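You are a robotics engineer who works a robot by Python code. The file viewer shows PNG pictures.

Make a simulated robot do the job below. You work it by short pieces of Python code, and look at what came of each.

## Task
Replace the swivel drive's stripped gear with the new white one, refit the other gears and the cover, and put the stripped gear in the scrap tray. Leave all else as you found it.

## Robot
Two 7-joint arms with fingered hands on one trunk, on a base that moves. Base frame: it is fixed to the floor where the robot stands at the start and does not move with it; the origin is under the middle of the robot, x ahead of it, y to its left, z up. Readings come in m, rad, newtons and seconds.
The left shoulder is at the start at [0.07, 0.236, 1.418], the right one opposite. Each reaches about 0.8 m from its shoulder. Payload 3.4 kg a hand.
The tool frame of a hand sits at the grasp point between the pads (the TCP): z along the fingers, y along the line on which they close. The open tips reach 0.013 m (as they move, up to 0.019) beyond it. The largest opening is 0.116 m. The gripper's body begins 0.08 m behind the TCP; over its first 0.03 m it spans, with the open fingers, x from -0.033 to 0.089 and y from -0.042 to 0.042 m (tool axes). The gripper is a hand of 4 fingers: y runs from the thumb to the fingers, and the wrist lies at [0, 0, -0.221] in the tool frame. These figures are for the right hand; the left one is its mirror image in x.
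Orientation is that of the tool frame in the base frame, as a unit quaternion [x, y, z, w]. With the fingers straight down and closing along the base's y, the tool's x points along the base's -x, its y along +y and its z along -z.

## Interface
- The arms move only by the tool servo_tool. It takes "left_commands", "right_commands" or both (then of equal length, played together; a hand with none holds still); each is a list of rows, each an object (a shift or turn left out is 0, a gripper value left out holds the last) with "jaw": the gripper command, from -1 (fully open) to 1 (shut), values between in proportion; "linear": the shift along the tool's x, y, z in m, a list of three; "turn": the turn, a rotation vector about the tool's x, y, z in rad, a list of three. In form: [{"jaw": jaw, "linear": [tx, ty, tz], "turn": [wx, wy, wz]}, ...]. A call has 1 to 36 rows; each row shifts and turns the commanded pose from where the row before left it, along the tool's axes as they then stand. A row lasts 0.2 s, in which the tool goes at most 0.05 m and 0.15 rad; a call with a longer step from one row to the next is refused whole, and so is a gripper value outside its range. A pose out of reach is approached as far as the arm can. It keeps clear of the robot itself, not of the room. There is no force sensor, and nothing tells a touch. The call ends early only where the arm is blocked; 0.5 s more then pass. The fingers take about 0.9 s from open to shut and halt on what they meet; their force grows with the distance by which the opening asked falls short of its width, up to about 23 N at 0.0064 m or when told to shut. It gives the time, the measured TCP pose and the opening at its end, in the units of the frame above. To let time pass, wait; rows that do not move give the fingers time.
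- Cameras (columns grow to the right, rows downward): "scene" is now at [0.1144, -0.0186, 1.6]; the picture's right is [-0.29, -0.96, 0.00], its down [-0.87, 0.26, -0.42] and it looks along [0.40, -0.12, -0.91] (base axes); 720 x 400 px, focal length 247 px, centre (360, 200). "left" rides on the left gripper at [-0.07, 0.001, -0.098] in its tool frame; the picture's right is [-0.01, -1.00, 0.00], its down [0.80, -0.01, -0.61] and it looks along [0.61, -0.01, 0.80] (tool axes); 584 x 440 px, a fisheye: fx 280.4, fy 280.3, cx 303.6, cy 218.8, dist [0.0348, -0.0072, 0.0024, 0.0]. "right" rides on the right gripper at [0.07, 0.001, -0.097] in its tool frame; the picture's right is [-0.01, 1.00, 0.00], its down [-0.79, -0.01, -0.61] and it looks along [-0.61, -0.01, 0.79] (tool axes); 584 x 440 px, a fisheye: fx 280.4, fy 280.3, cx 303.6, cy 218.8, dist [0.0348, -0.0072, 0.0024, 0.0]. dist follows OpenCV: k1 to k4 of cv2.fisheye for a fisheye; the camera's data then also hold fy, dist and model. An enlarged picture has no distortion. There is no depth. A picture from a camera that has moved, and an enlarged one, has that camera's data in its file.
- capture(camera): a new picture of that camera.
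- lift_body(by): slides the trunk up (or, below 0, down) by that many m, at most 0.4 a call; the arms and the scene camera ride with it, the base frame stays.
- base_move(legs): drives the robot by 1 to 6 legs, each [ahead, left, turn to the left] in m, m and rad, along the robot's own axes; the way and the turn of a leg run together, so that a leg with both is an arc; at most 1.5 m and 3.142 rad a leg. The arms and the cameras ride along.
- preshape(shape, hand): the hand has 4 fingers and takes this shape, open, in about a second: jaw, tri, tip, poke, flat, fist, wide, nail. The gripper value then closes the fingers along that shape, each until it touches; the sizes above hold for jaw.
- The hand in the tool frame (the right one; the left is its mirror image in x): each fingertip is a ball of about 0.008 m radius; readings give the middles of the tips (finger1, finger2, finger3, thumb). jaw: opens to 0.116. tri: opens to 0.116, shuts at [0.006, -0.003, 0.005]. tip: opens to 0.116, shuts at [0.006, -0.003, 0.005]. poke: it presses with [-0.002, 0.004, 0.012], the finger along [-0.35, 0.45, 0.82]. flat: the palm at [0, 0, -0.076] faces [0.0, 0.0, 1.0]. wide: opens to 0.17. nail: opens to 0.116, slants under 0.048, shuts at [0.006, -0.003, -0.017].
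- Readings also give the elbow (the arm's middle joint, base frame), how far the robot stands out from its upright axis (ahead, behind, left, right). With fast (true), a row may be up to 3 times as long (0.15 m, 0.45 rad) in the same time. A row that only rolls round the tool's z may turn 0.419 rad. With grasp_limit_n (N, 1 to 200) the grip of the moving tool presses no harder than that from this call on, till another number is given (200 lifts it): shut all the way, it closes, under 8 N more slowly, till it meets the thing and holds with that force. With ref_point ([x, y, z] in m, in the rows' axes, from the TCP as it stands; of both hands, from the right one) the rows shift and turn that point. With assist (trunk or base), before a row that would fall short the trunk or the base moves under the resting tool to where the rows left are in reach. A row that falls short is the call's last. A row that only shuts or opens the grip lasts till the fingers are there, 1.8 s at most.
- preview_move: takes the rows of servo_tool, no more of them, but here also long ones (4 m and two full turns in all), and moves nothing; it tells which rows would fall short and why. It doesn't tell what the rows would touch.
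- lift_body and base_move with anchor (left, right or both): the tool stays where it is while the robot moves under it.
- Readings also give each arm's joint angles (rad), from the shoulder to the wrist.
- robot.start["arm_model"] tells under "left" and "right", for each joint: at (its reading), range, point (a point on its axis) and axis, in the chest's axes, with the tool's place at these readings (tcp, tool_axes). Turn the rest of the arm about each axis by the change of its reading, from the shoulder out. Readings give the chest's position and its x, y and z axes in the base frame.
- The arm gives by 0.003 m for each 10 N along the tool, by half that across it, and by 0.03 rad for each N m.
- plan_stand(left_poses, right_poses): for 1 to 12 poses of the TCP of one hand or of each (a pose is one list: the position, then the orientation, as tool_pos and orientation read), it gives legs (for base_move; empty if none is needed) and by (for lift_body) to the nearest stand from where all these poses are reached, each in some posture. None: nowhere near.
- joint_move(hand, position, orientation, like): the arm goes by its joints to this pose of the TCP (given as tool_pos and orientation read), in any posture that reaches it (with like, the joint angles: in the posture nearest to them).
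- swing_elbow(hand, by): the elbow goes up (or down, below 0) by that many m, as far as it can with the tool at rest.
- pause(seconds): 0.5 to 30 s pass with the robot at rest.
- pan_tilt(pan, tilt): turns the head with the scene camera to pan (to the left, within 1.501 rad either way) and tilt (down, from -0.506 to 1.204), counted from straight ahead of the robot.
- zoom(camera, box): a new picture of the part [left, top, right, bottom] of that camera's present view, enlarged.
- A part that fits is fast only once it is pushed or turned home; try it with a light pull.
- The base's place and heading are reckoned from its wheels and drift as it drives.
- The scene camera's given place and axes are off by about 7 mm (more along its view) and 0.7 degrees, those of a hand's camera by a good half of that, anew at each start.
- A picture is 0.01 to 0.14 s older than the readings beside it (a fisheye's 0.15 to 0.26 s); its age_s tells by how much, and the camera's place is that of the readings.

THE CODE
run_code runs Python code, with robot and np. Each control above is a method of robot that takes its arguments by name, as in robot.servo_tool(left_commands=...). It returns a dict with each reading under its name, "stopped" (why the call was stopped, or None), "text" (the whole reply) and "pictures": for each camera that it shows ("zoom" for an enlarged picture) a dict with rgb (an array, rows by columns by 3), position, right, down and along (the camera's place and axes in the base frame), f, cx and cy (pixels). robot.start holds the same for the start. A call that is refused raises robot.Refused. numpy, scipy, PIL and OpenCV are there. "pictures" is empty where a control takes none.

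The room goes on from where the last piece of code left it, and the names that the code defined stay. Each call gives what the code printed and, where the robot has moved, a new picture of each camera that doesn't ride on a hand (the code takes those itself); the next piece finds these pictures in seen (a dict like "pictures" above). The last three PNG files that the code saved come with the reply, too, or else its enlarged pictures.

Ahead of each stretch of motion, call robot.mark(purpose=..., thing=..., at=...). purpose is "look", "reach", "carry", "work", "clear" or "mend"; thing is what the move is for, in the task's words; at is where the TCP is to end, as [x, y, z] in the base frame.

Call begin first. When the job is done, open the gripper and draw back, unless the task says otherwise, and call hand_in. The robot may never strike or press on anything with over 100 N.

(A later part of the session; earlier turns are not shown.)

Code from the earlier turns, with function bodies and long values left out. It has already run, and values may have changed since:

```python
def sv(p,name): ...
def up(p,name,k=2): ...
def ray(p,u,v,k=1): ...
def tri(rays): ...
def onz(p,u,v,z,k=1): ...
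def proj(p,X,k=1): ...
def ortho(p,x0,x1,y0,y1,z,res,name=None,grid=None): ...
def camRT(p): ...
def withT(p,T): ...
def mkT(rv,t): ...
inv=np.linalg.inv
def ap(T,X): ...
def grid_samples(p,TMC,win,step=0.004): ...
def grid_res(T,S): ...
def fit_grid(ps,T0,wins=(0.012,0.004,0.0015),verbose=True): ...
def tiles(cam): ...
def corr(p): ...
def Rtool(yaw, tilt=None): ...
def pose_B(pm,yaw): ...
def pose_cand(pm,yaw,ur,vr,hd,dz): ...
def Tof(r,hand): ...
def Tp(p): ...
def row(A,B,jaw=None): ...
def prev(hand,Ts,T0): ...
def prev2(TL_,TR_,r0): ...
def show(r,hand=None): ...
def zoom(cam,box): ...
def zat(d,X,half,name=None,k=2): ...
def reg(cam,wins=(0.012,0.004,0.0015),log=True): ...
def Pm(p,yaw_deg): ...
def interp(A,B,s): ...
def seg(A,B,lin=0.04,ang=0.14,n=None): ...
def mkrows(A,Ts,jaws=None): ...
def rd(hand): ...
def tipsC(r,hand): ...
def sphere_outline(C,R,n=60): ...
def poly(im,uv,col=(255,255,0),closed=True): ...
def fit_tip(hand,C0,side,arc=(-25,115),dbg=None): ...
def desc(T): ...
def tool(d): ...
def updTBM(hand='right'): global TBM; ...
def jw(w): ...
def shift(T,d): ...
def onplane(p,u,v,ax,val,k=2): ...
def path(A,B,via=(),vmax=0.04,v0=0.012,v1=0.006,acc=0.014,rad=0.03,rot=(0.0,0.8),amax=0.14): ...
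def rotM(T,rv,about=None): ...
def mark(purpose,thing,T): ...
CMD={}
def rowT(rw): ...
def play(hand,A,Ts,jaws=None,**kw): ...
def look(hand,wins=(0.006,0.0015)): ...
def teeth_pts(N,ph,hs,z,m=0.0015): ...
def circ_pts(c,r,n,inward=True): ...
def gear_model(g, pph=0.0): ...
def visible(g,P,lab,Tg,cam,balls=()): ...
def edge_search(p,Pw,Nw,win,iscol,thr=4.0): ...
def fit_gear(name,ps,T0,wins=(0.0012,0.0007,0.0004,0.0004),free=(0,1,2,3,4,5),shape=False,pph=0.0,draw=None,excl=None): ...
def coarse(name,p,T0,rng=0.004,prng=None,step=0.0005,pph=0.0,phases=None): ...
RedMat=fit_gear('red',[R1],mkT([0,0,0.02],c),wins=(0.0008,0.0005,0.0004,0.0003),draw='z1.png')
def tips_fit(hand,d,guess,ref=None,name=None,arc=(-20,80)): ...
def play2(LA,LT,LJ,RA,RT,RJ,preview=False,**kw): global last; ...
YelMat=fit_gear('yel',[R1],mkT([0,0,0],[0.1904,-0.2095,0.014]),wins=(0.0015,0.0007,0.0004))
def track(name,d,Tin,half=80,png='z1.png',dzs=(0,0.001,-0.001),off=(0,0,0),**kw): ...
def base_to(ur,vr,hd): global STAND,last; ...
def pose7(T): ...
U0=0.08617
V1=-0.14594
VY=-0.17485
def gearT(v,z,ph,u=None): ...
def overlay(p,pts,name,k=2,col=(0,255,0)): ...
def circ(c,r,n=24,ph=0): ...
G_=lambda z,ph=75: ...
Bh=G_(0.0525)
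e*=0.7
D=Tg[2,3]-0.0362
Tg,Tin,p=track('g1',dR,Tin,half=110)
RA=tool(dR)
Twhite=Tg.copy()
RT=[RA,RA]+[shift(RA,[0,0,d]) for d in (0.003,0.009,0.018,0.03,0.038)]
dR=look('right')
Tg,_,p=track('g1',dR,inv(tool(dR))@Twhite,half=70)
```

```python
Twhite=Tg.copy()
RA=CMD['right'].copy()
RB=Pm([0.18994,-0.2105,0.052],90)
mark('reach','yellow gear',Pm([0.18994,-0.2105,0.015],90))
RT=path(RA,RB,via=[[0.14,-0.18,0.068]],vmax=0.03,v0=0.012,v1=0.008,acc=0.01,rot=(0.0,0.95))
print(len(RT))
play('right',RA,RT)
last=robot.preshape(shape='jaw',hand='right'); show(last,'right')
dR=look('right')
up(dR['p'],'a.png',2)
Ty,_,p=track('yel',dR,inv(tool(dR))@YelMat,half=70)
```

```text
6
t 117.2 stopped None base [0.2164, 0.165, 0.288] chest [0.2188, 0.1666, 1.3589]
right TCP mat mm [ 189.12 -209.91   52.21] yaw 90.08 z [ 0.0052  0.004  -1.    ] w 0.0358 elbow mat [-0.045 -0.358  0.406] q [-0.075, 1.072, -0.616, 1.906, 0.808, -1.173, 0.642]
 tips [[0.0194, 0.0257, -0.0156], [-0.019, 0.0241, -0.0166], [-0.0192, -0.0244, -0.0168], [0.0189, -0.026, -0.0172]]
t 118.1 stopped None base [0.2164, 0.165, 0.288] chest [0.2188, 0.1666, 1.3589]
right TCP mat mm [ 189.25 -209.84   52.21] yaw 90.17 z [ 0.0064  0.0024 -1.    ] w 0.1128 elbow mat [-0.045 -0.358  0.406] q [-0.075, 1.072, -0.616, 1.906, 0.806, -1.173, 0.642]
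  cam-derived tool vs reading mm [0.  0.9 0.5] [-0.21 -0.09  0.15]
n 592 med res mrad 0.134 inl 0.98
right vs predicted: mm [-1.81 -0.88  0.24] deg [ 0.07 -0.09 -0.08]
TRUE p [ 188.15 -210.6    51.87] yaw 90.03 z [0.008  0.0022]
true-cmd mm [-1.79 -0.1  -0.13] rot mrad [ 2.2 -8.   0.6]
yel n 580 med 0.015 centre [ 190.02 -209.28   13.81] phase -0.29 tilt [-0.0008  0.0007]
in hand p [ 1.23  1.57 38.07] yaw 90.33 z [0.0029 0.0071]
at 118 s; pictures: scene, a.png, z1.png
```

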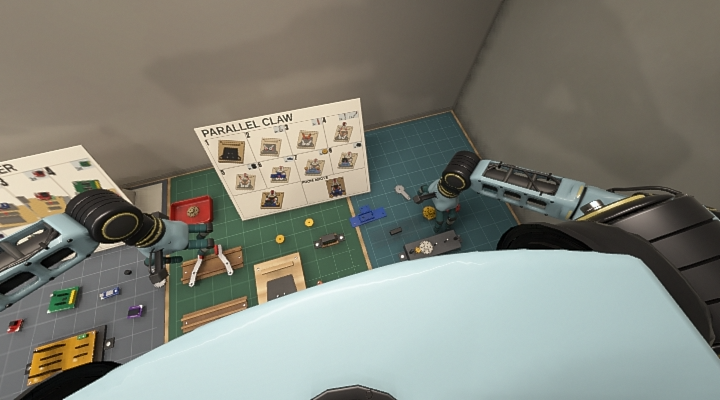

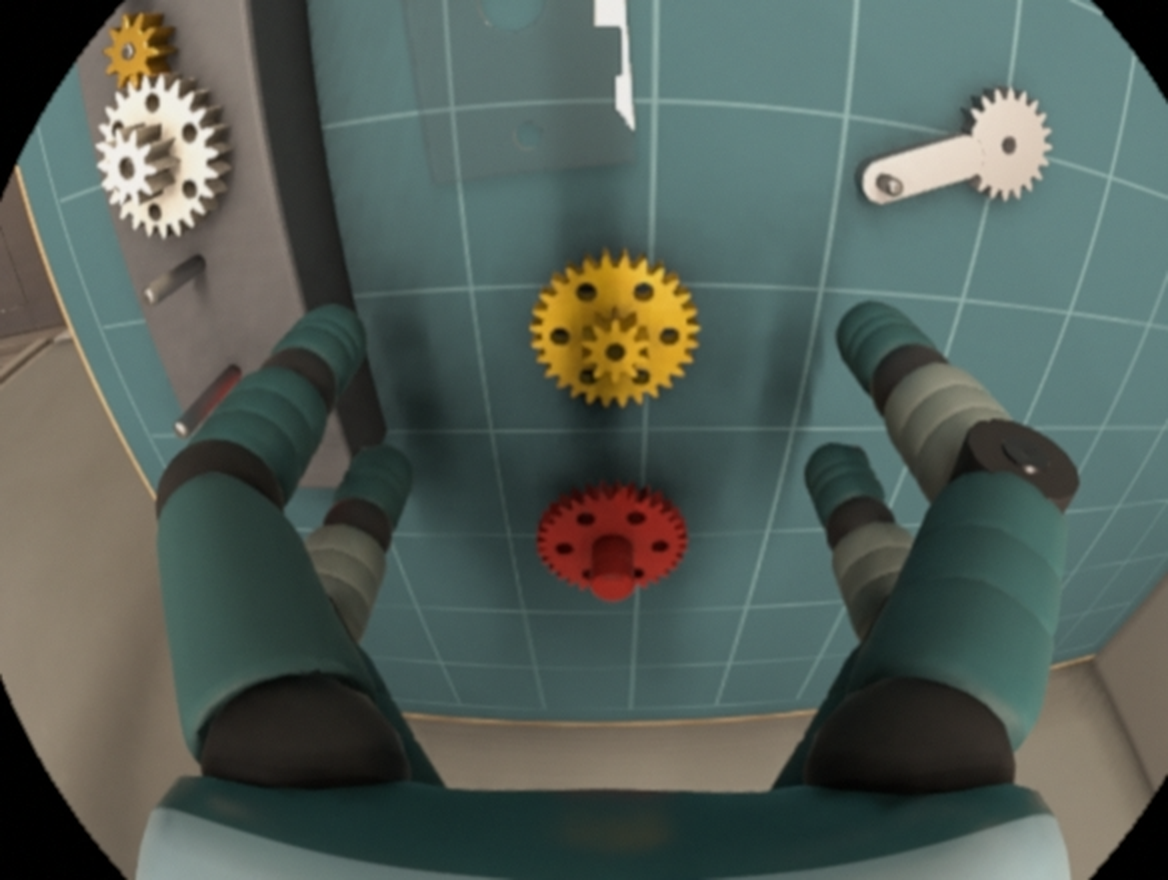

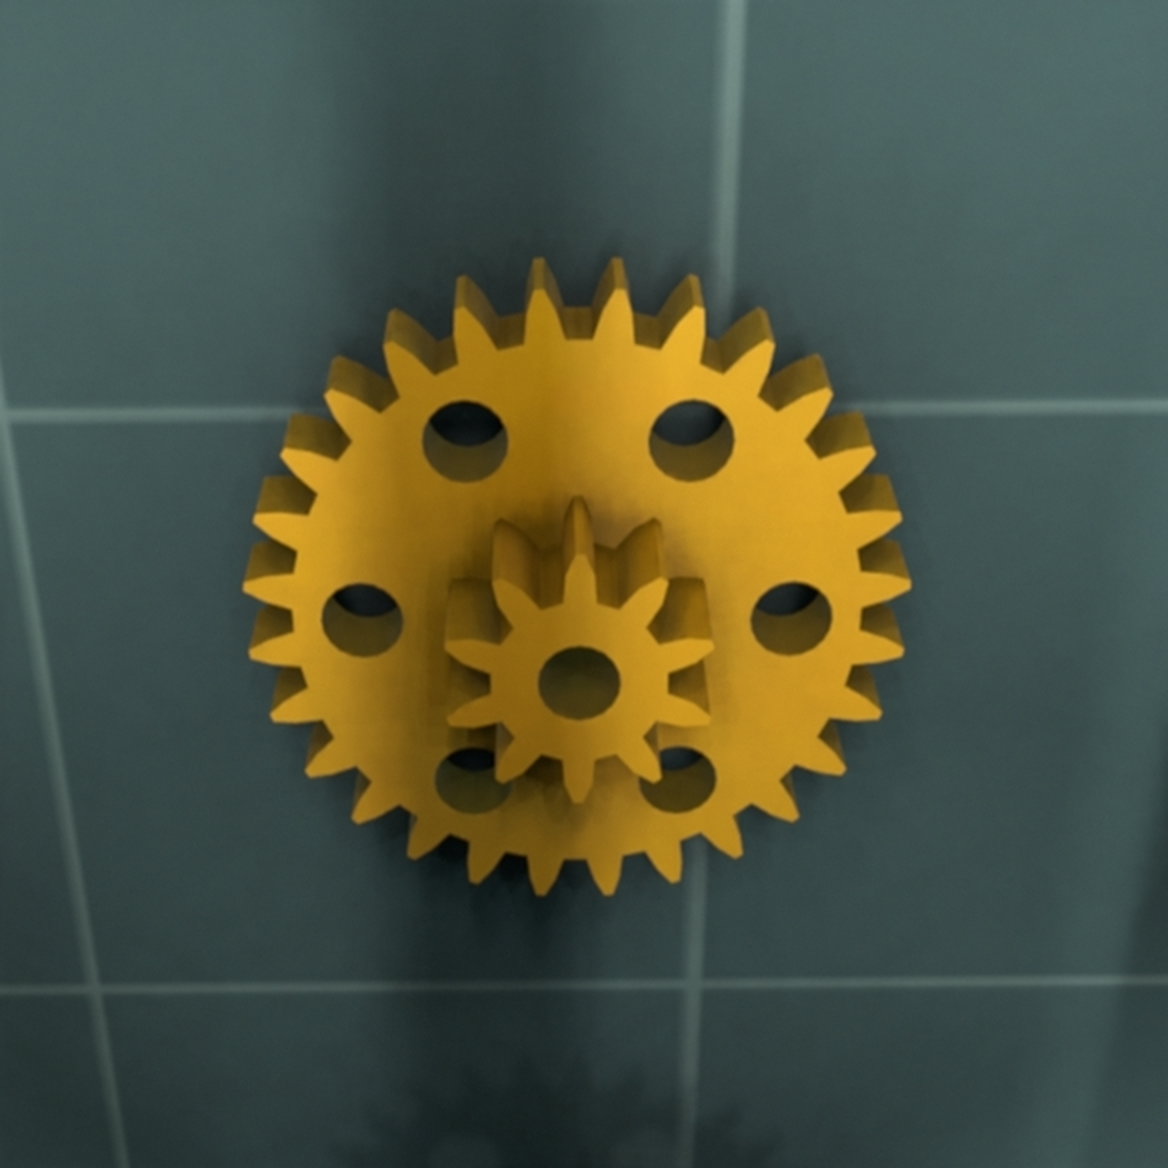

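```python
RA=tool(dR); CMD['right']=RA.copy()
RB=Pm(Ty[:3,3]+[0,-0.0012,0.0012],89.7)
RT=[interp(RA,RB,s) for s in (0.12,0.35,0.6,0.8,0.93,1,1,1)]
play('right',RA,RT,[jw(0.044)]+[None]*7,grasp_limit_n=20)
dR=look('right')
Ty,Tin,p=track('yel',dR,inv(tool(dR))@Ty,half=110)
tips=np.array(last['right_fingertips']); tf=tips_fit('right',dR,tips,ref=Ty)
```

```text
t 120.1 stopped None base [0.2164, 0.165, 0.288] chest [0.2189, 0.1667, 1.3589]
right TCP mat mm [ 190.25 -211.06   14.01] yaw 89.60 z [-0.004  -0.0004 -1.    ] w 0.0426 elbow mat [-0.047 -0.344  0.384] q [-0.04, 0.967, -0.661, 1.758, 0.757, -1.136, 0.592]
 tips [[0.0198, 0.0298, 0.0057], [-0.0187, 0.0285, 0.005], [-0.0196, -0.0294, 0.0047], [0.0195, -0.0304, 0.0052]]
  cam-derived tool vs reading mm [ 0.31  1.65 -0.74] [-0.11 -0.11  0.11]
n 395 med res mrad 0.098 inl 0.95
right vs predicted: mm [-1.33 -0.42 -0.15] deg [ 0.01  0.01 -0.05]
TRUE p [ 190.6  -211.16   14.58] yaw 89.54 z [-0.0025 -0.0021]
true-cmd mm [ 0.58 -0.68 -0.44] rot mrad [-2.1  2.5 -2.8]
yel n 566 med 0.028 centre [ 189.96 -209.25   13.9 ] phase -0.30 tilt [-0.0009  0.0005]
in hand p [ 1.9  -0.66  0.67] yaw 89.84 z [-0.0017 -0.0034]
0 tool [18.9 29.   5.2] on plane [19.8 28.4  3.3] in ref [29.1 17.8 -2.8] 0.24
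1 tool [-18.6  28.4   4.5] on plane [-18.7  28.4   4.6] in ref [ 29.  -20.7  -4. ] 0.21
2 tool [-18.7 -29.2   4.9] on plane [-19.6 -29.5   5.9] in ref [-28.9 -21.4  -5.1] 0.21
3 tool [ 18.3 -30.4   5.9] on plane [ 19.5 -29.7   3.4] in ref [-29.   17.7  -2.7] 0.20
at 120 s; pictures: scene, z1.png
```

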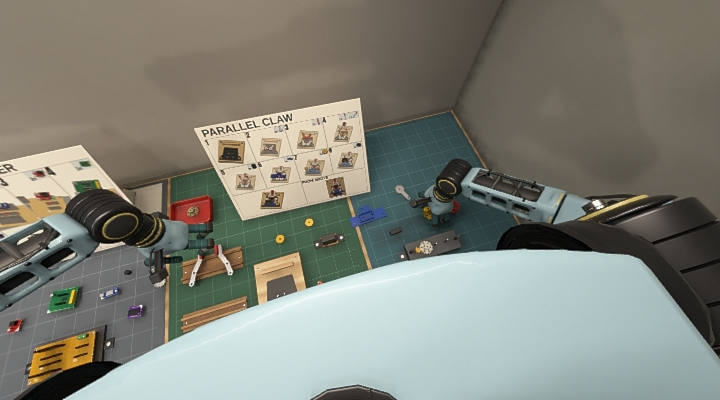

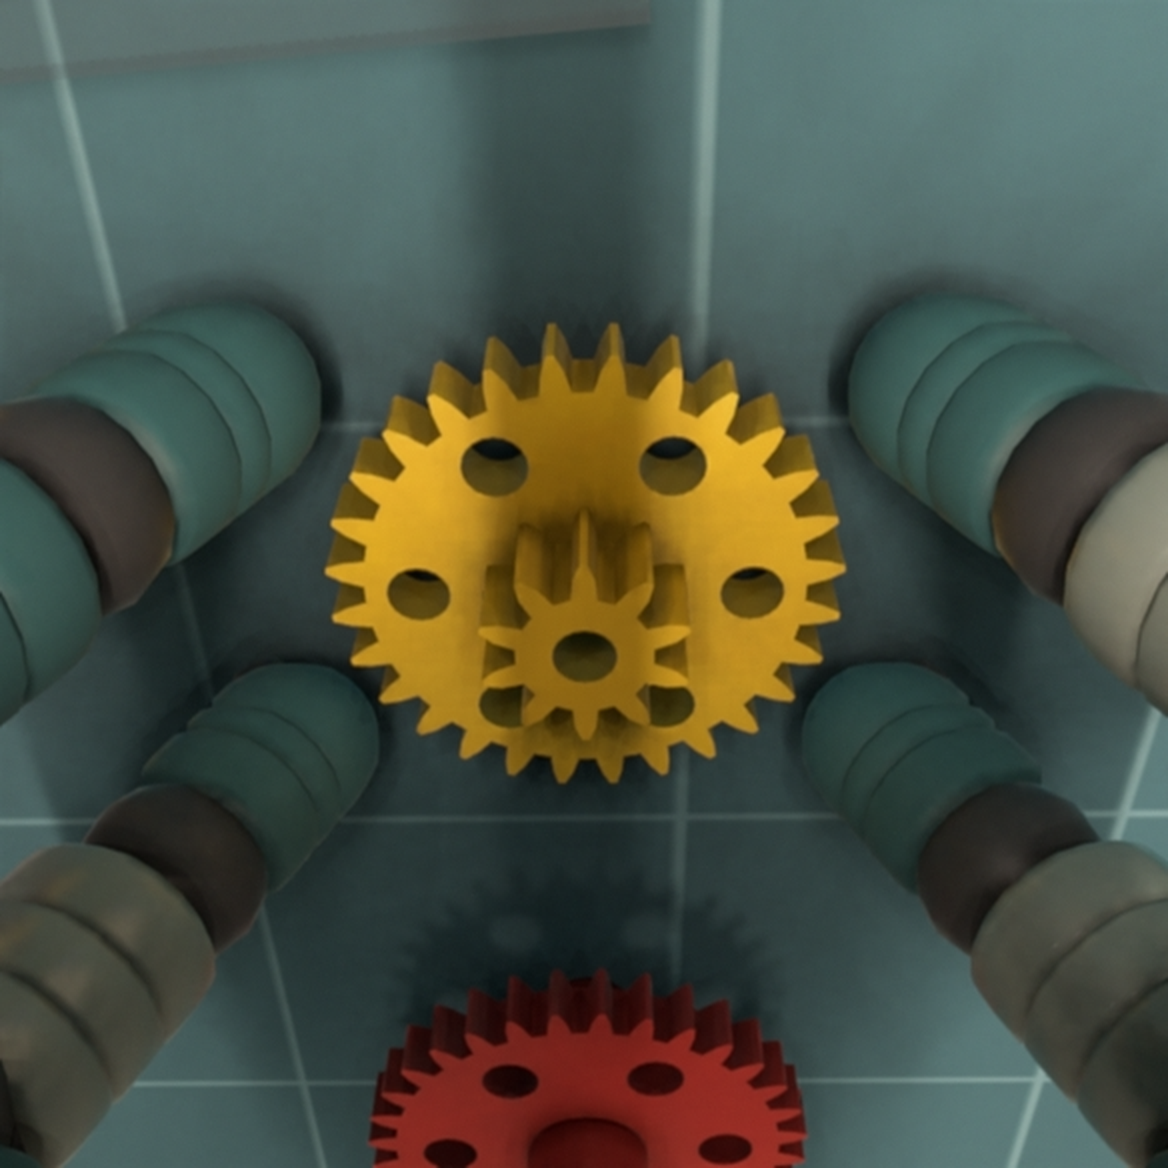

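```python
RA=tool(dR); CMD['right']=RA.copy()
RB=shift(RA,[0,0.0012,0.0008])
play('right',RA,[RB,RB,RB,RB],[None,None,1.0,None],grasp_limit_n=5)
dR=look('right')
Tg,Tin,p=track('yel',dR,inv(tool(dR))@Ty,half=110)
tips=np.array(last['right_fingertips']); tf=tips_fit('right',dR,tips,ref=Tg)
```

```text
t 122.0 stopped None base [0.2164, 0.165, 0.288] chest [0.2189, 0.1667, 1.3589]
right TCP mat mm [ 191.59 -209.37   15.71] yaw 89.60 z [-0.0012 -0.0008 -1.    ] w 0.0272 elbow mat [-0.043 -0.341  0.384] q [-0.04, 0.965, -0.663, 1.761, 0.756, -1.14, 0.595]
 tips [[0.0195, 0.022, 0.004], [-0.0193, 0.0216, 0.0038], [-0.0188, -0.0198, 0.0049], [0.0195, -0.0208, 0.0045]]
  cam-derived tool vs reading mm [0.94 1.14 0.32] [-0.03 -0.13  0.13]
n 393 med res mrad 0.090 inl 0.95
right vs predicted: mm [-1.74 -1.51 -0.26] deg [ 0.05 -0.05 -0.1 ]
TRUE p [ 190.88 -209.86   15.07] yaw 89.52 z [-0.0025 -0.0022]
true-cmd mm [ 0.28  0.1  -0.31] rot mrad [-0.  -0.  -0.3]
yel n 545 med 0.030 centre [ 191.2  -208.54   14.28] phase 0.02 tilt [-0.0014 -0.0014]
in hand p [1.33 0.31 0.79] yaw 89.50 z [-0.0036 -0.0039]
0 tool [17.6 22.2  7.6] on plane [19.5 21.4  3.8] in ref [21.3 18.  -3.2] 0.23
1 tool [ 35.9  12.9 -61.9] on plane [-19.3  34.6  -5.6] in ref [ 34.2 -20.9   6.3] 3.53
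2 tool [ -8.1 -18.2  -7.3] on plane [-18.8 -20.8   4.9] in ref [-21.3 -20.   -3.9] 1.34
3 tool [ 17.6 -21.7   7.8] on plane [ 19.5 -20.9   4.1] in ref [-21.1  18.3  -3.3] 0.17
at 122 s; pictures: scene, z1.png
```

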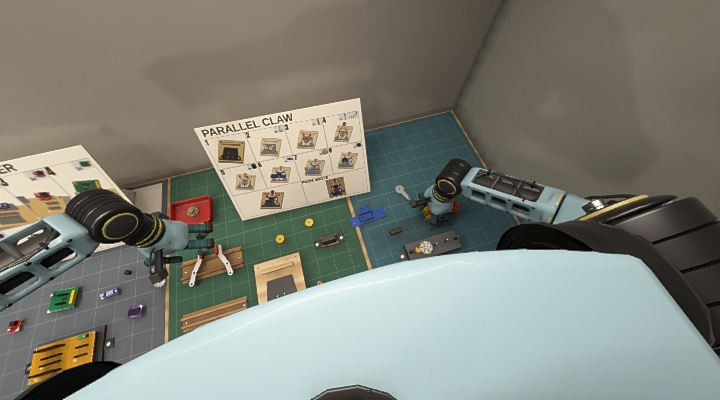

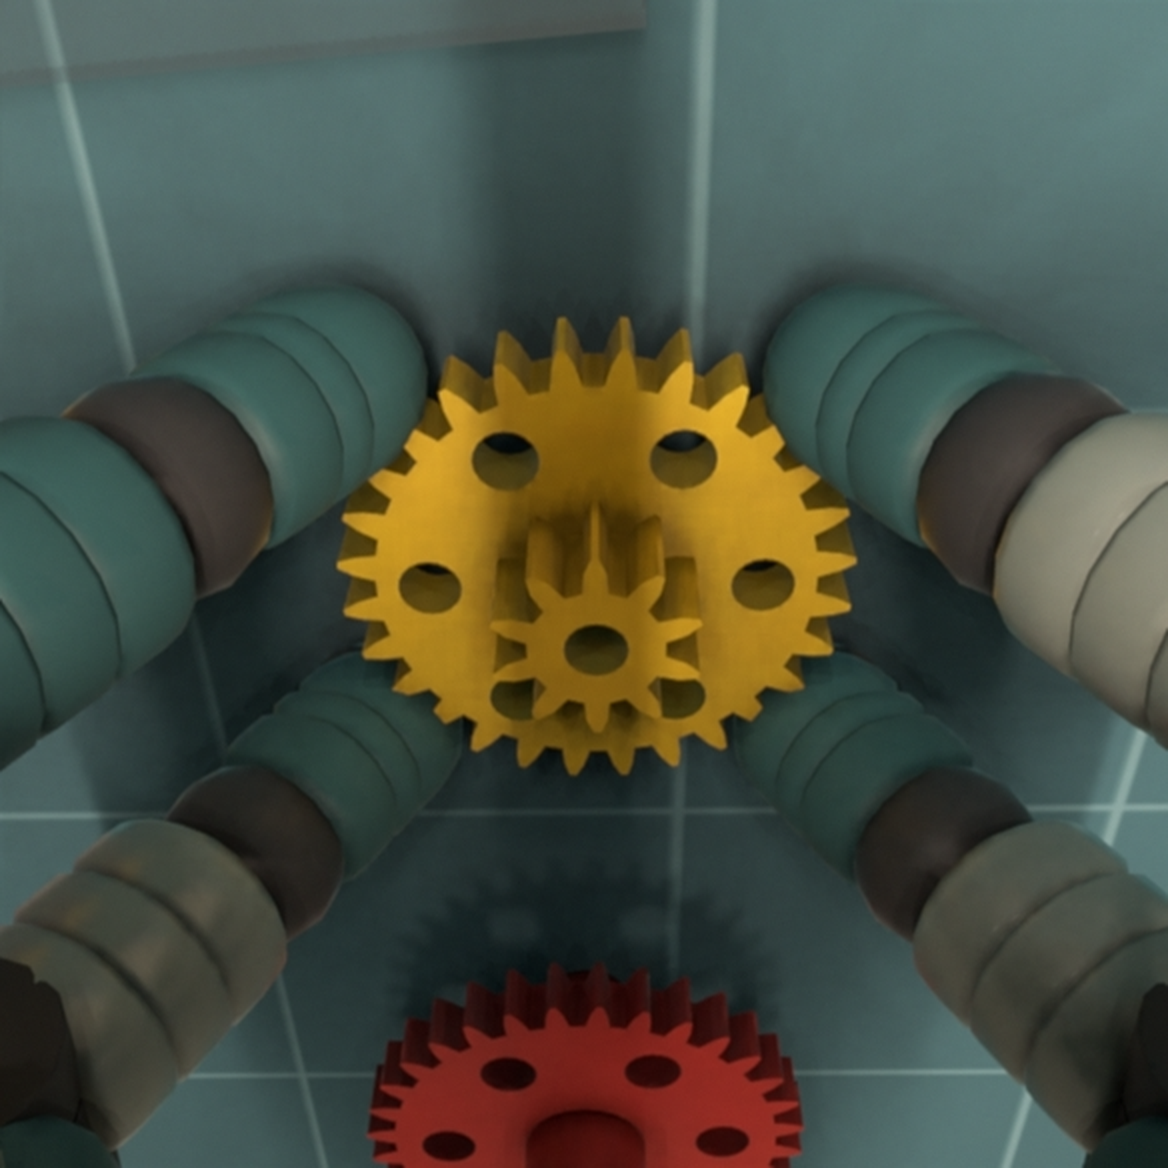

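```python
RA=tool(dR); CMD['right']=RA.copy()
PHY=-0.82
RB=gearT(VY,0.069,PHY)@inv(Tin); print(desc(RB))
mark('carry','yellow gear',gearT(VY,0.0436,PHY)@inv(Tin))
RT=path(RA,RB,via=[[RA[0,3],RA[1,3],0.062],[0.135,RB[1,3]-0.004,0.084],[RB[0,3],RB[1,3],0.082]],vmax=0.028,v0=0.004,v1=0.004,acc=0.007,rad=0.03)
print(len(RT)); print(np.round([T[:3,3]*1000 for T in RT],1))
play('right',RA,RT+[RT[-1]]*2)
dR=look('right')
Tg,Tin,p=track('yel',dR,Tin,half=120)
up(dR['p'],'a.png',2)
```

```text
p [  85.83 -176.17   69.79] yaw 88.68 z [-0.004  -0.0035]
10
[[ 190.9 -209.9   18.9]
 [ 190.9 -209.9   29.3]
 [ 189.4 -209.1   46.2]
 [ 177.6 -202.8   65.1]
 [ 156.2 -191.5   75.6]
 [ 132.3 -182.2   81.8]
 [ 109.1 -178.1   82.9]
 [  92.3 -176.7   80.5]
 [  85.8 -176.2   73.6]
 [  85.8 -176.2   69.8]]
t 124.5 stopped None base [0.2164, 0.165, 0.288] chest [0.218, 0.1671, 1.358]
right TCP mat mm [  84.46 -175.58   69.88] yaw 88.62 z [-0.0056 -0.0015 -1.    ] w 0.0274 elbow mat [-0.072 -0.38   0.455] q [-0.344, 1.262, -0.66, 2.236, 0.607, -1.091, 1.007]
 tips [[0.0195, 0.022, 0.004], [-0.0193, 0.0216, 0.0038], [-0.0188, -0.0198, 0.0049], [0.0195, -0.0208, 0.0045]]
  cam-derived tool vs reading mm [-1.07  2.54  0.51] [-0.04 -0.08  0.09]
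n 588 med res mrad 0.123 inl 1.00
right vs predicted: mm [-1.03  0.03  1.51] deg [ 0.1   0.04 -0.17]
TRUE p [  86.02 -176.52   70.75] yaw 88.69 z [-0.0062 -0.0011]
true-cmd mm [ 0.19 -0.35  0.96] rot mrad [2.3 2.2 0.1]
yel n 530 med 0.030 centre [  86.34 -175.21   69.93] phase -0.47 tilt [ 0.0031 -0.0039]
in hand p [1.32 0.3  0.82] yaw 89.15 z [-0.0051 -0.0029]
at 125 s; pictures: scene, z1.png, a.png
```

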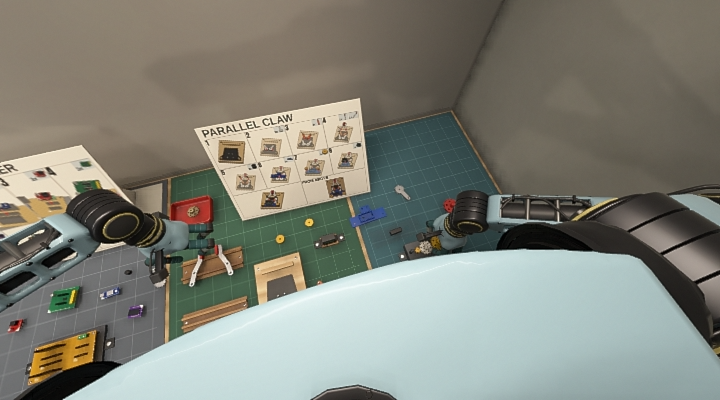

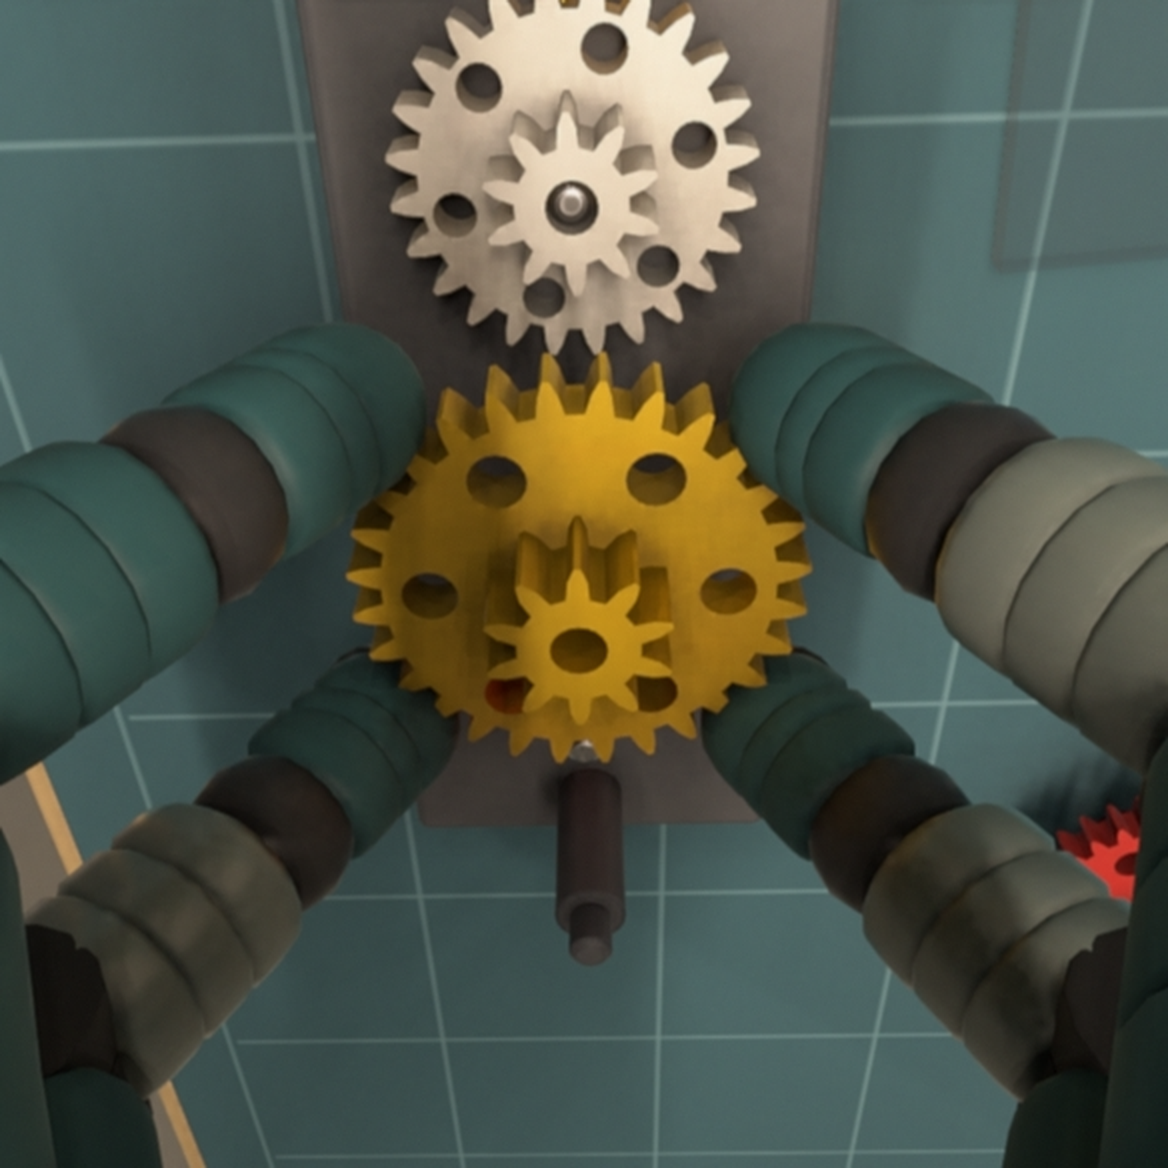

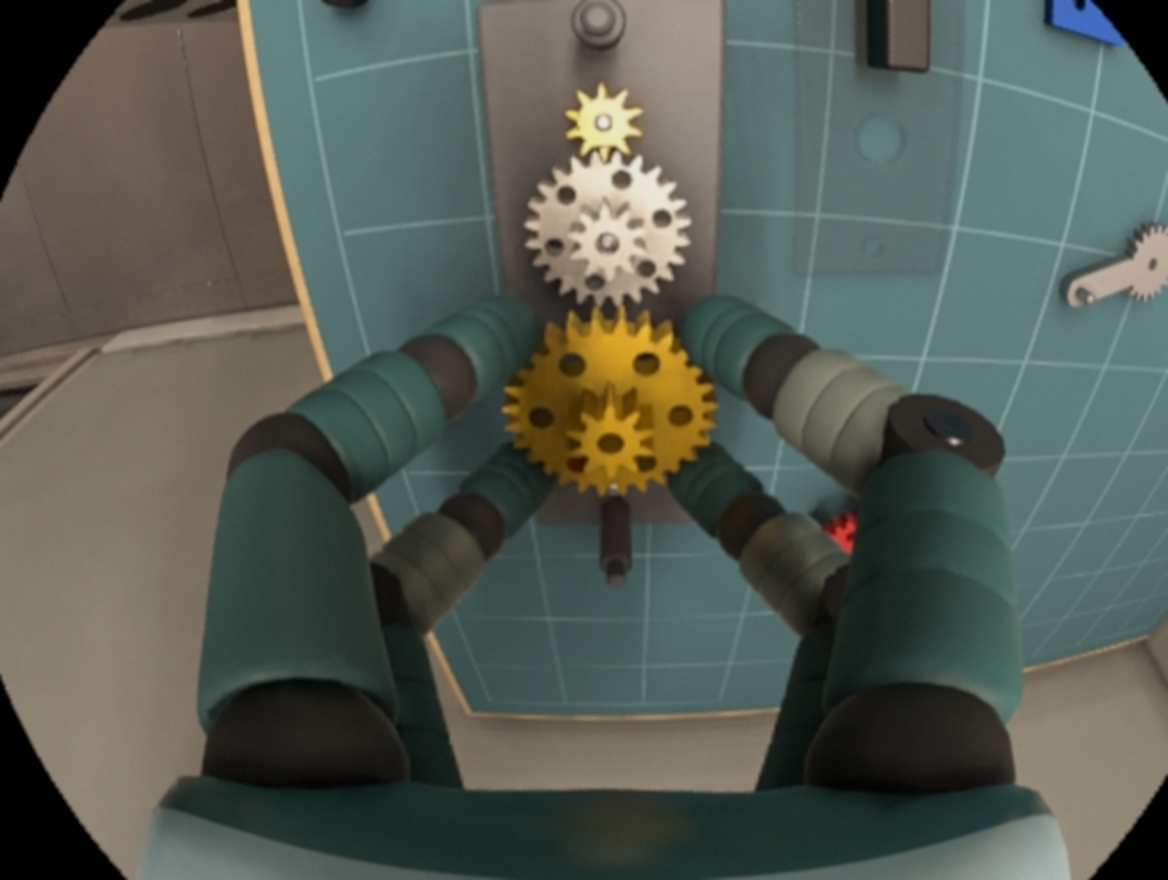

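```python
Tw2,_,_=track('g1',dR,inv(tool(dR))@Twhite,half=60,png=None)
RA=tool(dR); CMD['right']=RA.copy()
e=np.array([U0,VY,0])-ap(Tg,np.array([0,0,-0.012])); e[2]=0; print(e)
Bh=rotM(shift(RA,e),[0,0,np.radians(-0.3)],about=[U0,VY,0])
D=Tg[2,3]-0.0535
RT=[shift(Bh,[0,0,-d]) for d in (0.002,0.004,0.006,0.009,0.0125,0.015,D,D,D)]
play('right',RA,RT)
dR=look('right')
Tg,Tin,p=track('yel',dR,Tin,half=120)
Tw2,_,_=track('g1',dR,inv(tool(dR))@Twhite,half=60,png=None)
```

```text
g1 n 541 med 0.011 centre [  86.32 -145.85   36.63] phase 74.31 tilt [-0.0003  0.0004]
in hand p [30.71 -0.19 34.09] yaw 14.38 z [-0.0009 -0.0064]
[-0.0001  0.0003  0.    ]
t 126.4 stopped None base [0.2164, 0.1649, 0.288] chest [0.2183, 0.167, 1.358]
right TCP mat mm [  85.81 -174.93   54.18] yaw 88.62 z [-0.0056 -0.0015 -1.    ] w 0.0274 elbow mat [-0.075 -0.375  0.437] q [-0.333, 1.21, -0.681, 2.18, 0.581, -1.082, 0.981]
 tips [[0.0195, 0.022, 0.004], [-0.0193, 0.0216, 0.0038], [-0.0188, -0.0198, 0.0049], [0.0195, -0.0208, 0.0045]]
  cam-derived tool vs reading mm [-0.32  0.53 -0.16] [ 0.   -0.05  0.13]
n 583 med res mrad 0.144 inl 1.00
right vs predicted: mm [-0.67 -0.58  0.04] deg [ 0.05 -0.01 -0.08]
TRUE p [  85.64 -175.75   54.32] yaw 88.54 z [-0.0066 -0.0015]
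true-cmd mm [-0.24  0.46 -0.  ] rot mrad [-0.3  0.5  2.7]
yel n 528 med 0.031 centre [  86.02 -174.64   53.7 ] phase -1.06 tilt [-0.0014  0.0034]
in hand p [1.11 0.36 0.62] yaw 89.60 z [ 0.0018 -0.0081]
g1 n 457 med 0.012 centre [  86.32 -145.84   36.79] phase 74.31 tilt [ 0.0002 -0.0007]
in hand p [29.95  0.03 17.48] yaw 14.23 z [-0.0023 -0.0064]
at 126 s; pictures: scene, z1.png
```

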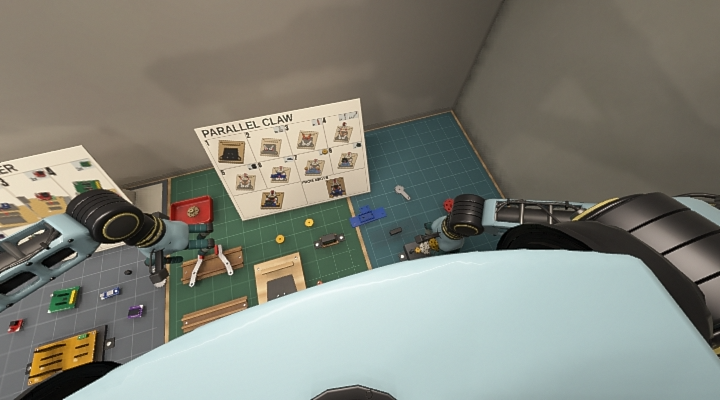

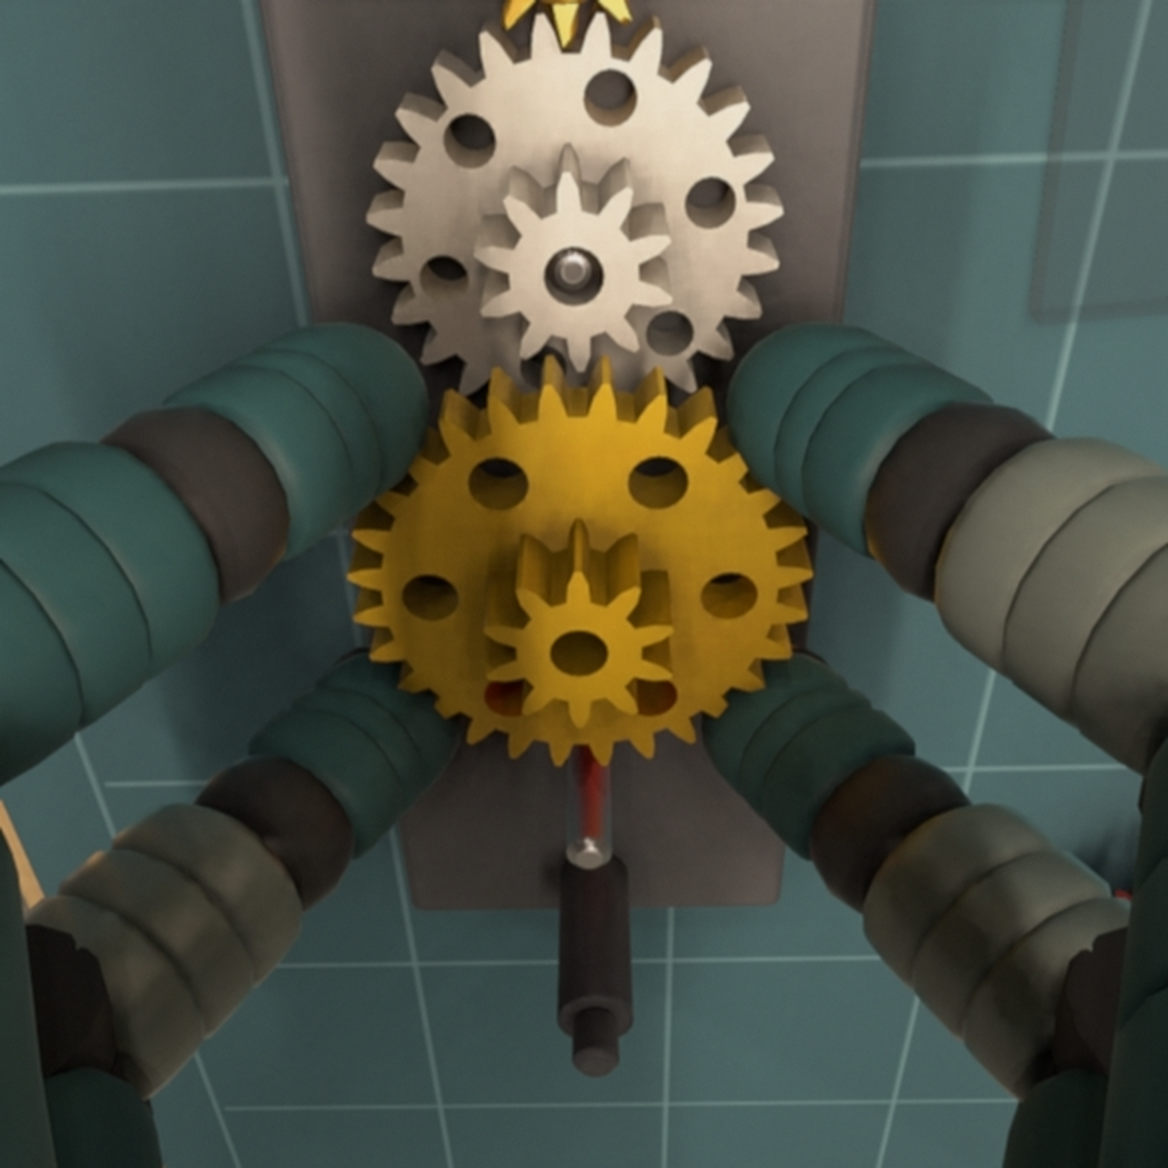

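```python
RA=tool(dR); CMD['right']=RA.copy()
e=(np.array([U0,VY,0])-Tg[:3,3])*0.8; e[2]=0
D=Tg[2,3]-0.0460
RT=[shift(RA,e+[0,0,-d]) for d in (0.0012,0.003,0.005,0.0068,D,D,D)]
play('right',RA,RT)
dR=look('right')
Tg,Tin,p=track('yel',dR,Tin,half=120)
Tw2,_,_=track('g1',dR,inv(tool(dR))@Twhite,half=60,png=None)
```

```text
t 127.9 stopped None base [0.2164, 0.1649, 0.288] chest [0.2181, 0.1669, 1.358]
right TCP mat mm [  85.49 -176.71   45.68] yaw 88.62 z [-0.0056 -0.0015 -1.    ] w 0.0274 elbow mat [-0.075 -0.373  0.436] q [-0.328, 1.185, -0.689, 2.152, 0.571, -1.075, 0.965]
 tips [[0.0195, 0.022, 0.004], [-0.0193, 0.0216, 0.0038], [-0.0188, -0.0198, 0.0049], [0.0195, -0.0208, 0.0045]]
  cam-derived tool vs reading mm [ 2.02  2.65 -0.65] [-0.02 -0.11  0.15]
n 581 med res mrad 0.137 inl 1.00
right vs predicted: mm [-2.42 -1.13  0.21] deg [ 0.11  0.02 -0.13]
TRUE p [  85.81 -175.71   46.39] yaw 88.58 z [-0.0064 -0.0016]
true-cmd mm [ 0.05  0.2  -0.23] rot mrad [-0.1 -0.3  0.6]
yel n 526 med 0.033 centre [  86.11 -174.66   45.77] phase -1.34 tilt [0.0029 0.0029]
in hand p [1.06 0.28 0.62] yaw 89.92 z [ 0.0012 -0.0034]
g1 n 407 med 0.012 centre [  86.31 -145.85   36.68] phase 74.28 tilt [ 0.0009 -0.0019]
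in hand p [29.87 -0.18  9.66] yaw 14.30 z [-0.0036 -0.0054]
at 128 s; pictures: scene, z1.png
```

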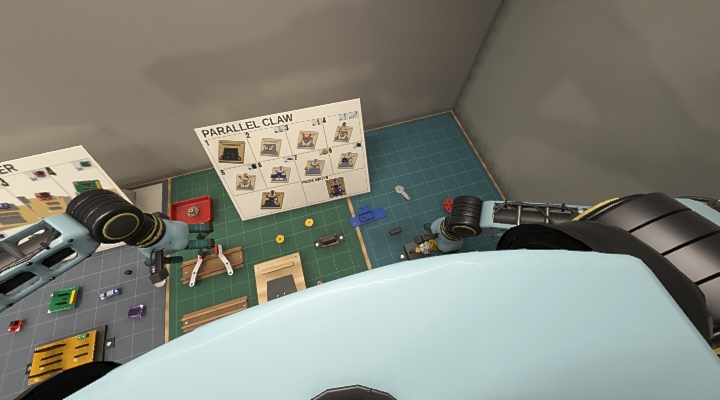

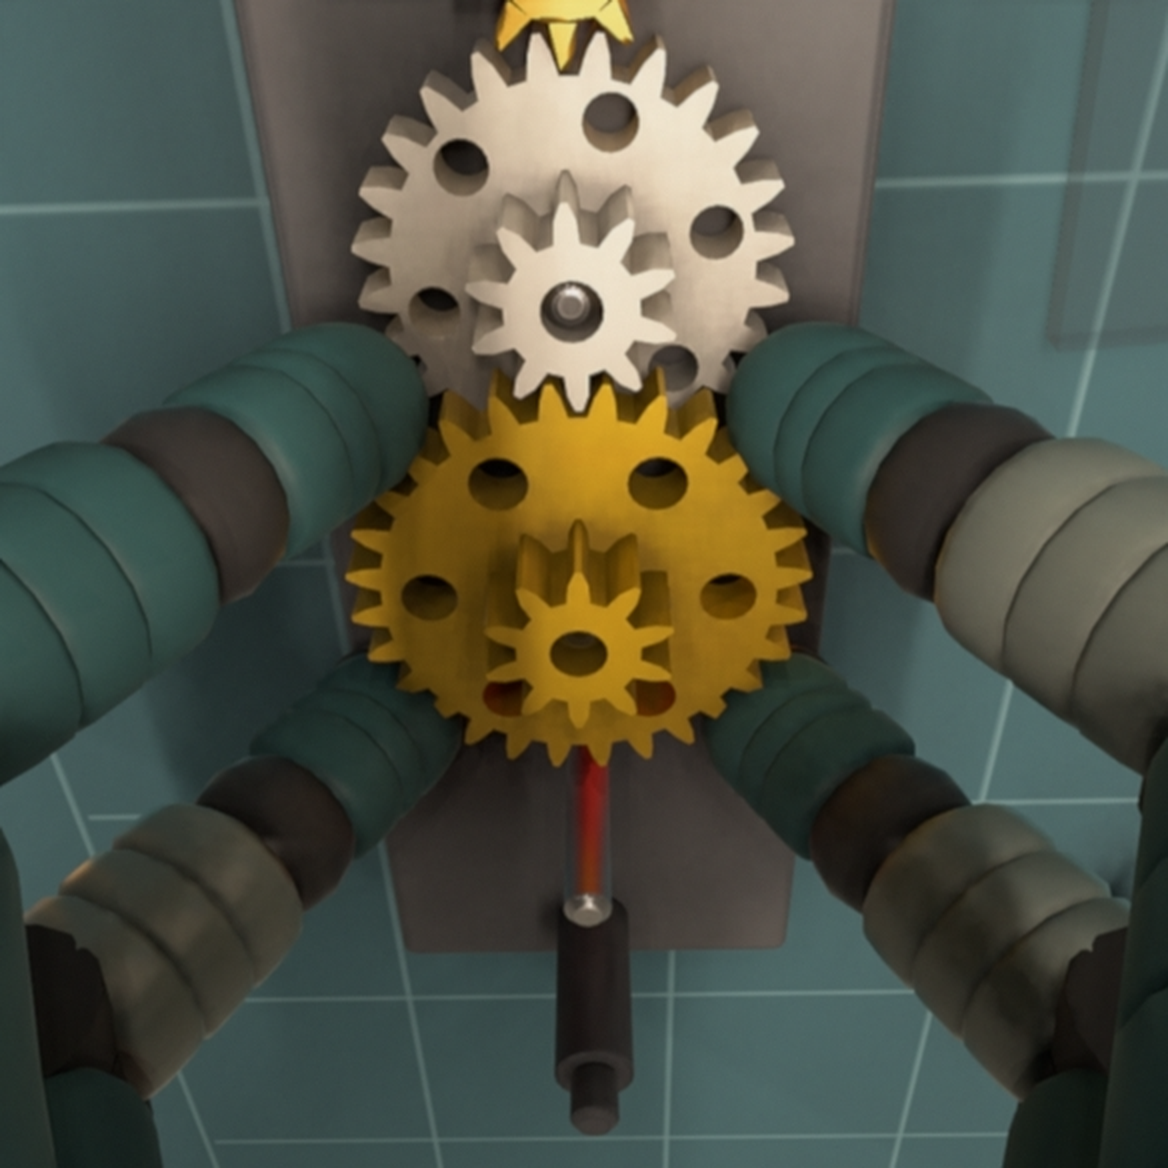

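```python
RA=tool(dR); CMD['right']=RA.copy(); Tyel=shift(Tg,[0,0,0.0436-Tg[2,3]])
mark('clear','yellow gear',shift(RA,[0,0,0.032]))
RT=[RA,RA]+[shift(RA,[0,0,d]) for d in (0.004,0.012,0.023,0.032)]
play('right',RA,RT,[jw(0.052)]+[None]*5,grasp_limit_n=20)
dR=look('right')
Tyel,_,p=track('yel',dR,inv(tool(dR))@Tyel,half=100,off=(0,0.008,0))
Tw2,_,_=track('g1',dR,inv(tool(dR))@Twhite,half=60,png=None)
```

```text
t 130.5 stopped None base [0.2164, 0.165, 0.288] chest [0.218, 0.1671, 1.358]
right TCP mat mm [  85.61 -176.97   77.18] yaw 88.62 z [-0.0056 -0.0015 -1.    ] w 0.052 elbow mat [-0.07  -0.384  0.462] q [-0.349, 1.288, -0.648, 2.262, 0.621, -1.093, 1.018]
 tips [[0.0193, 0.0346, 0.0044], [-0.0192, 0.0336, 0.0049], [-0.0186, -0.0338, 0.005], [0.0191, -0.034, 0.0042]]
  cam-derived tool vs reading mm [0.75 1.42 0.01] [-0.06  0.01  0.03]
n 592 med res mrad 0.112 inl 1.00
right vs predicted: mm [-1.31  0.17 -1.83] deg [-0.01 -0.05 -0.  ]
TRUE p [  85.64 -176.1    75.34] yaw 88.56 z [-0.0053 -0.0015]
true-cmd mm [-0.17 -0.39 -3.05] rot mrad [ 0.1 -1.  -0.3]
yel n 578 med 0.038 centre [  86.14 -174.68   43.7 ] phase -1.37 tilt [-0.0003  0.0032]
in hand p [ 1.48  0.63 31.64] yaw 89.93 z [ 0.0016 -0.0057]
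g1 n 458 med 0.013 centre [  86.32 -145.85   36.7 ] phase 74.29 tilt [ 0.0003 -0.0004]
in hand p [30.32  0.12 38.59] yaw 14.27 z [-0.002 -0.005]
at 130 s; pictures: scene, z1.png
```

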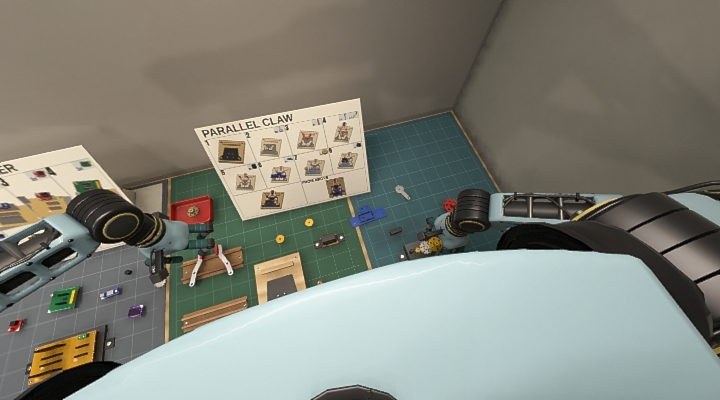

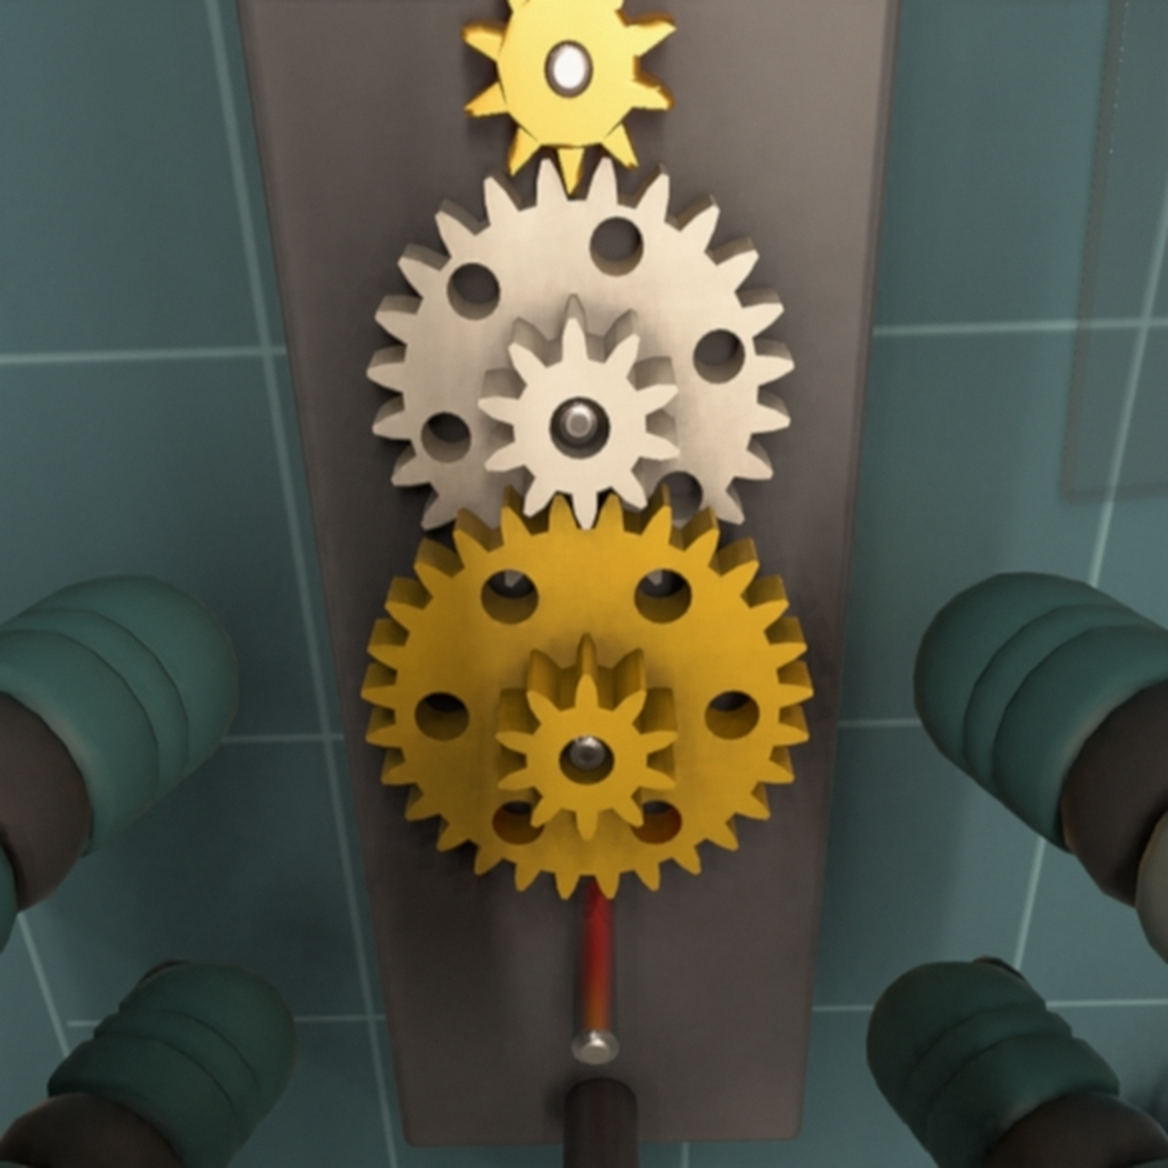

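```python
RA=CMD['right'].copy(); print(desc(RedMat))
RB=Pm(RedMat[:3,3]+[0,-0.0008,0.0018],91.3)
mark('reach','red gear',RB)
RT=path(RA,RB,via=[[0.14,-0.215,0.082],[RB[0,3],RB[1,3],0.072]],vmax=0.032,v0=0.012,v1=0.004,acc=0.007,rad=0.025)
print(len(RT)); print(np.round([T[:3,3]*1000 for T in RT],1))
RT=RT+[RT[-1]]*2
play('right',RA,RT,[None]*len(RT))
dR=look('right')
Tr,Tin,p=track('red',dR,inv(tool(dR))@RedMat,half=120)
tips=np.array(last['right_fingertips']); tf=tips_fit('right',dR,tips,ref=Tr)
```

```text
p [ 189.05 -283.49   20.89] yaw 1.27 z [-0.0003  0.0014]
10
[[  94.7 -182.1   79. ]
 [ 108.7 -192.3   79.9]
 [ 127.8 -206.6   81. ]
 [ 148.3 -227.3   80.1]
 [ 165.4 -250.9   76.8]
 [ 181.9 -274.2   71.3]
 [ 188.8 -284.    52.9]
 [ 189.1 -284.3   36.4]
 [ 189.1 -284.3   26.3]
 [ 189.1 -284.3   22.7]]
t 132.9 stopped None base [0.2164, 0.165, 0.288] chest [0.2184, 0.167, 1.358]
right TCP mat mm [ 189.59 -285.12   20.28] yaw 91.32 z [ 0.0028 -0.0028 -1.    ] w 0.052 elbow mat [-0.046 -0.368  0.42 ] q [-0.087, 1.122, -0.613, 1.682, 0.937, -1.004, 0.41]
 tips [[0.0193, 0.0346, 0.0044], [-0.0192, 0.0336, 0.0049], [-0.0186, -0.0338, 0.005], [0.0191, -0.034, 0.0042]]
  cam-derived tool vs reading mm [ 1.23  0.31 -1.82] [-0.03 -0.04  0.13]
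n 387 med res mrad 0.146 inl 0.96
right vs predicted: mm [-0.42 -0.27  0.3 ] deg [ 0.04 -0.04 -0.1 ]
TRUE p [ 189.36 -284.09   22.34] yaw 91.25 z [ 0.0017 -0.0029]
true-cmd mm [ 0.31  0.2  -0.35] rot mrad [-2.9 -1.7 -0.9]
red n 468 med 0.037 centre [ 189.06 -283.47   20.88] phase 1.28 tilt [-0.0013  0.0018]
in hand p [ 0.62 -0.28  1.46] yaw 89.97 z [-0.0011  0.0004]
0 tool [18.6 33.9  5.3] on plane [19.3 33.4  3.8] in ref [33.7 18.7 -2.4] 0.40
1 tool [-22.8  36.   10. ] on plane [-19.2  34.5   5.8] in ref [ 34.8 -19.8  -4.3] 0.22
2 tool [-17.9 -34.4   4.1] on plane [-18.6 -34.7   4.9] in ref [-34.4 -19.2  -3.5] 0.15
3 tool [ 19.8 -34.1   3.2] on plane [ 19.1 -34.6   4.7] in ref [-34.3  18.5  -3.3] 0.35
at 133 s; pictures: scene, z1.png
```

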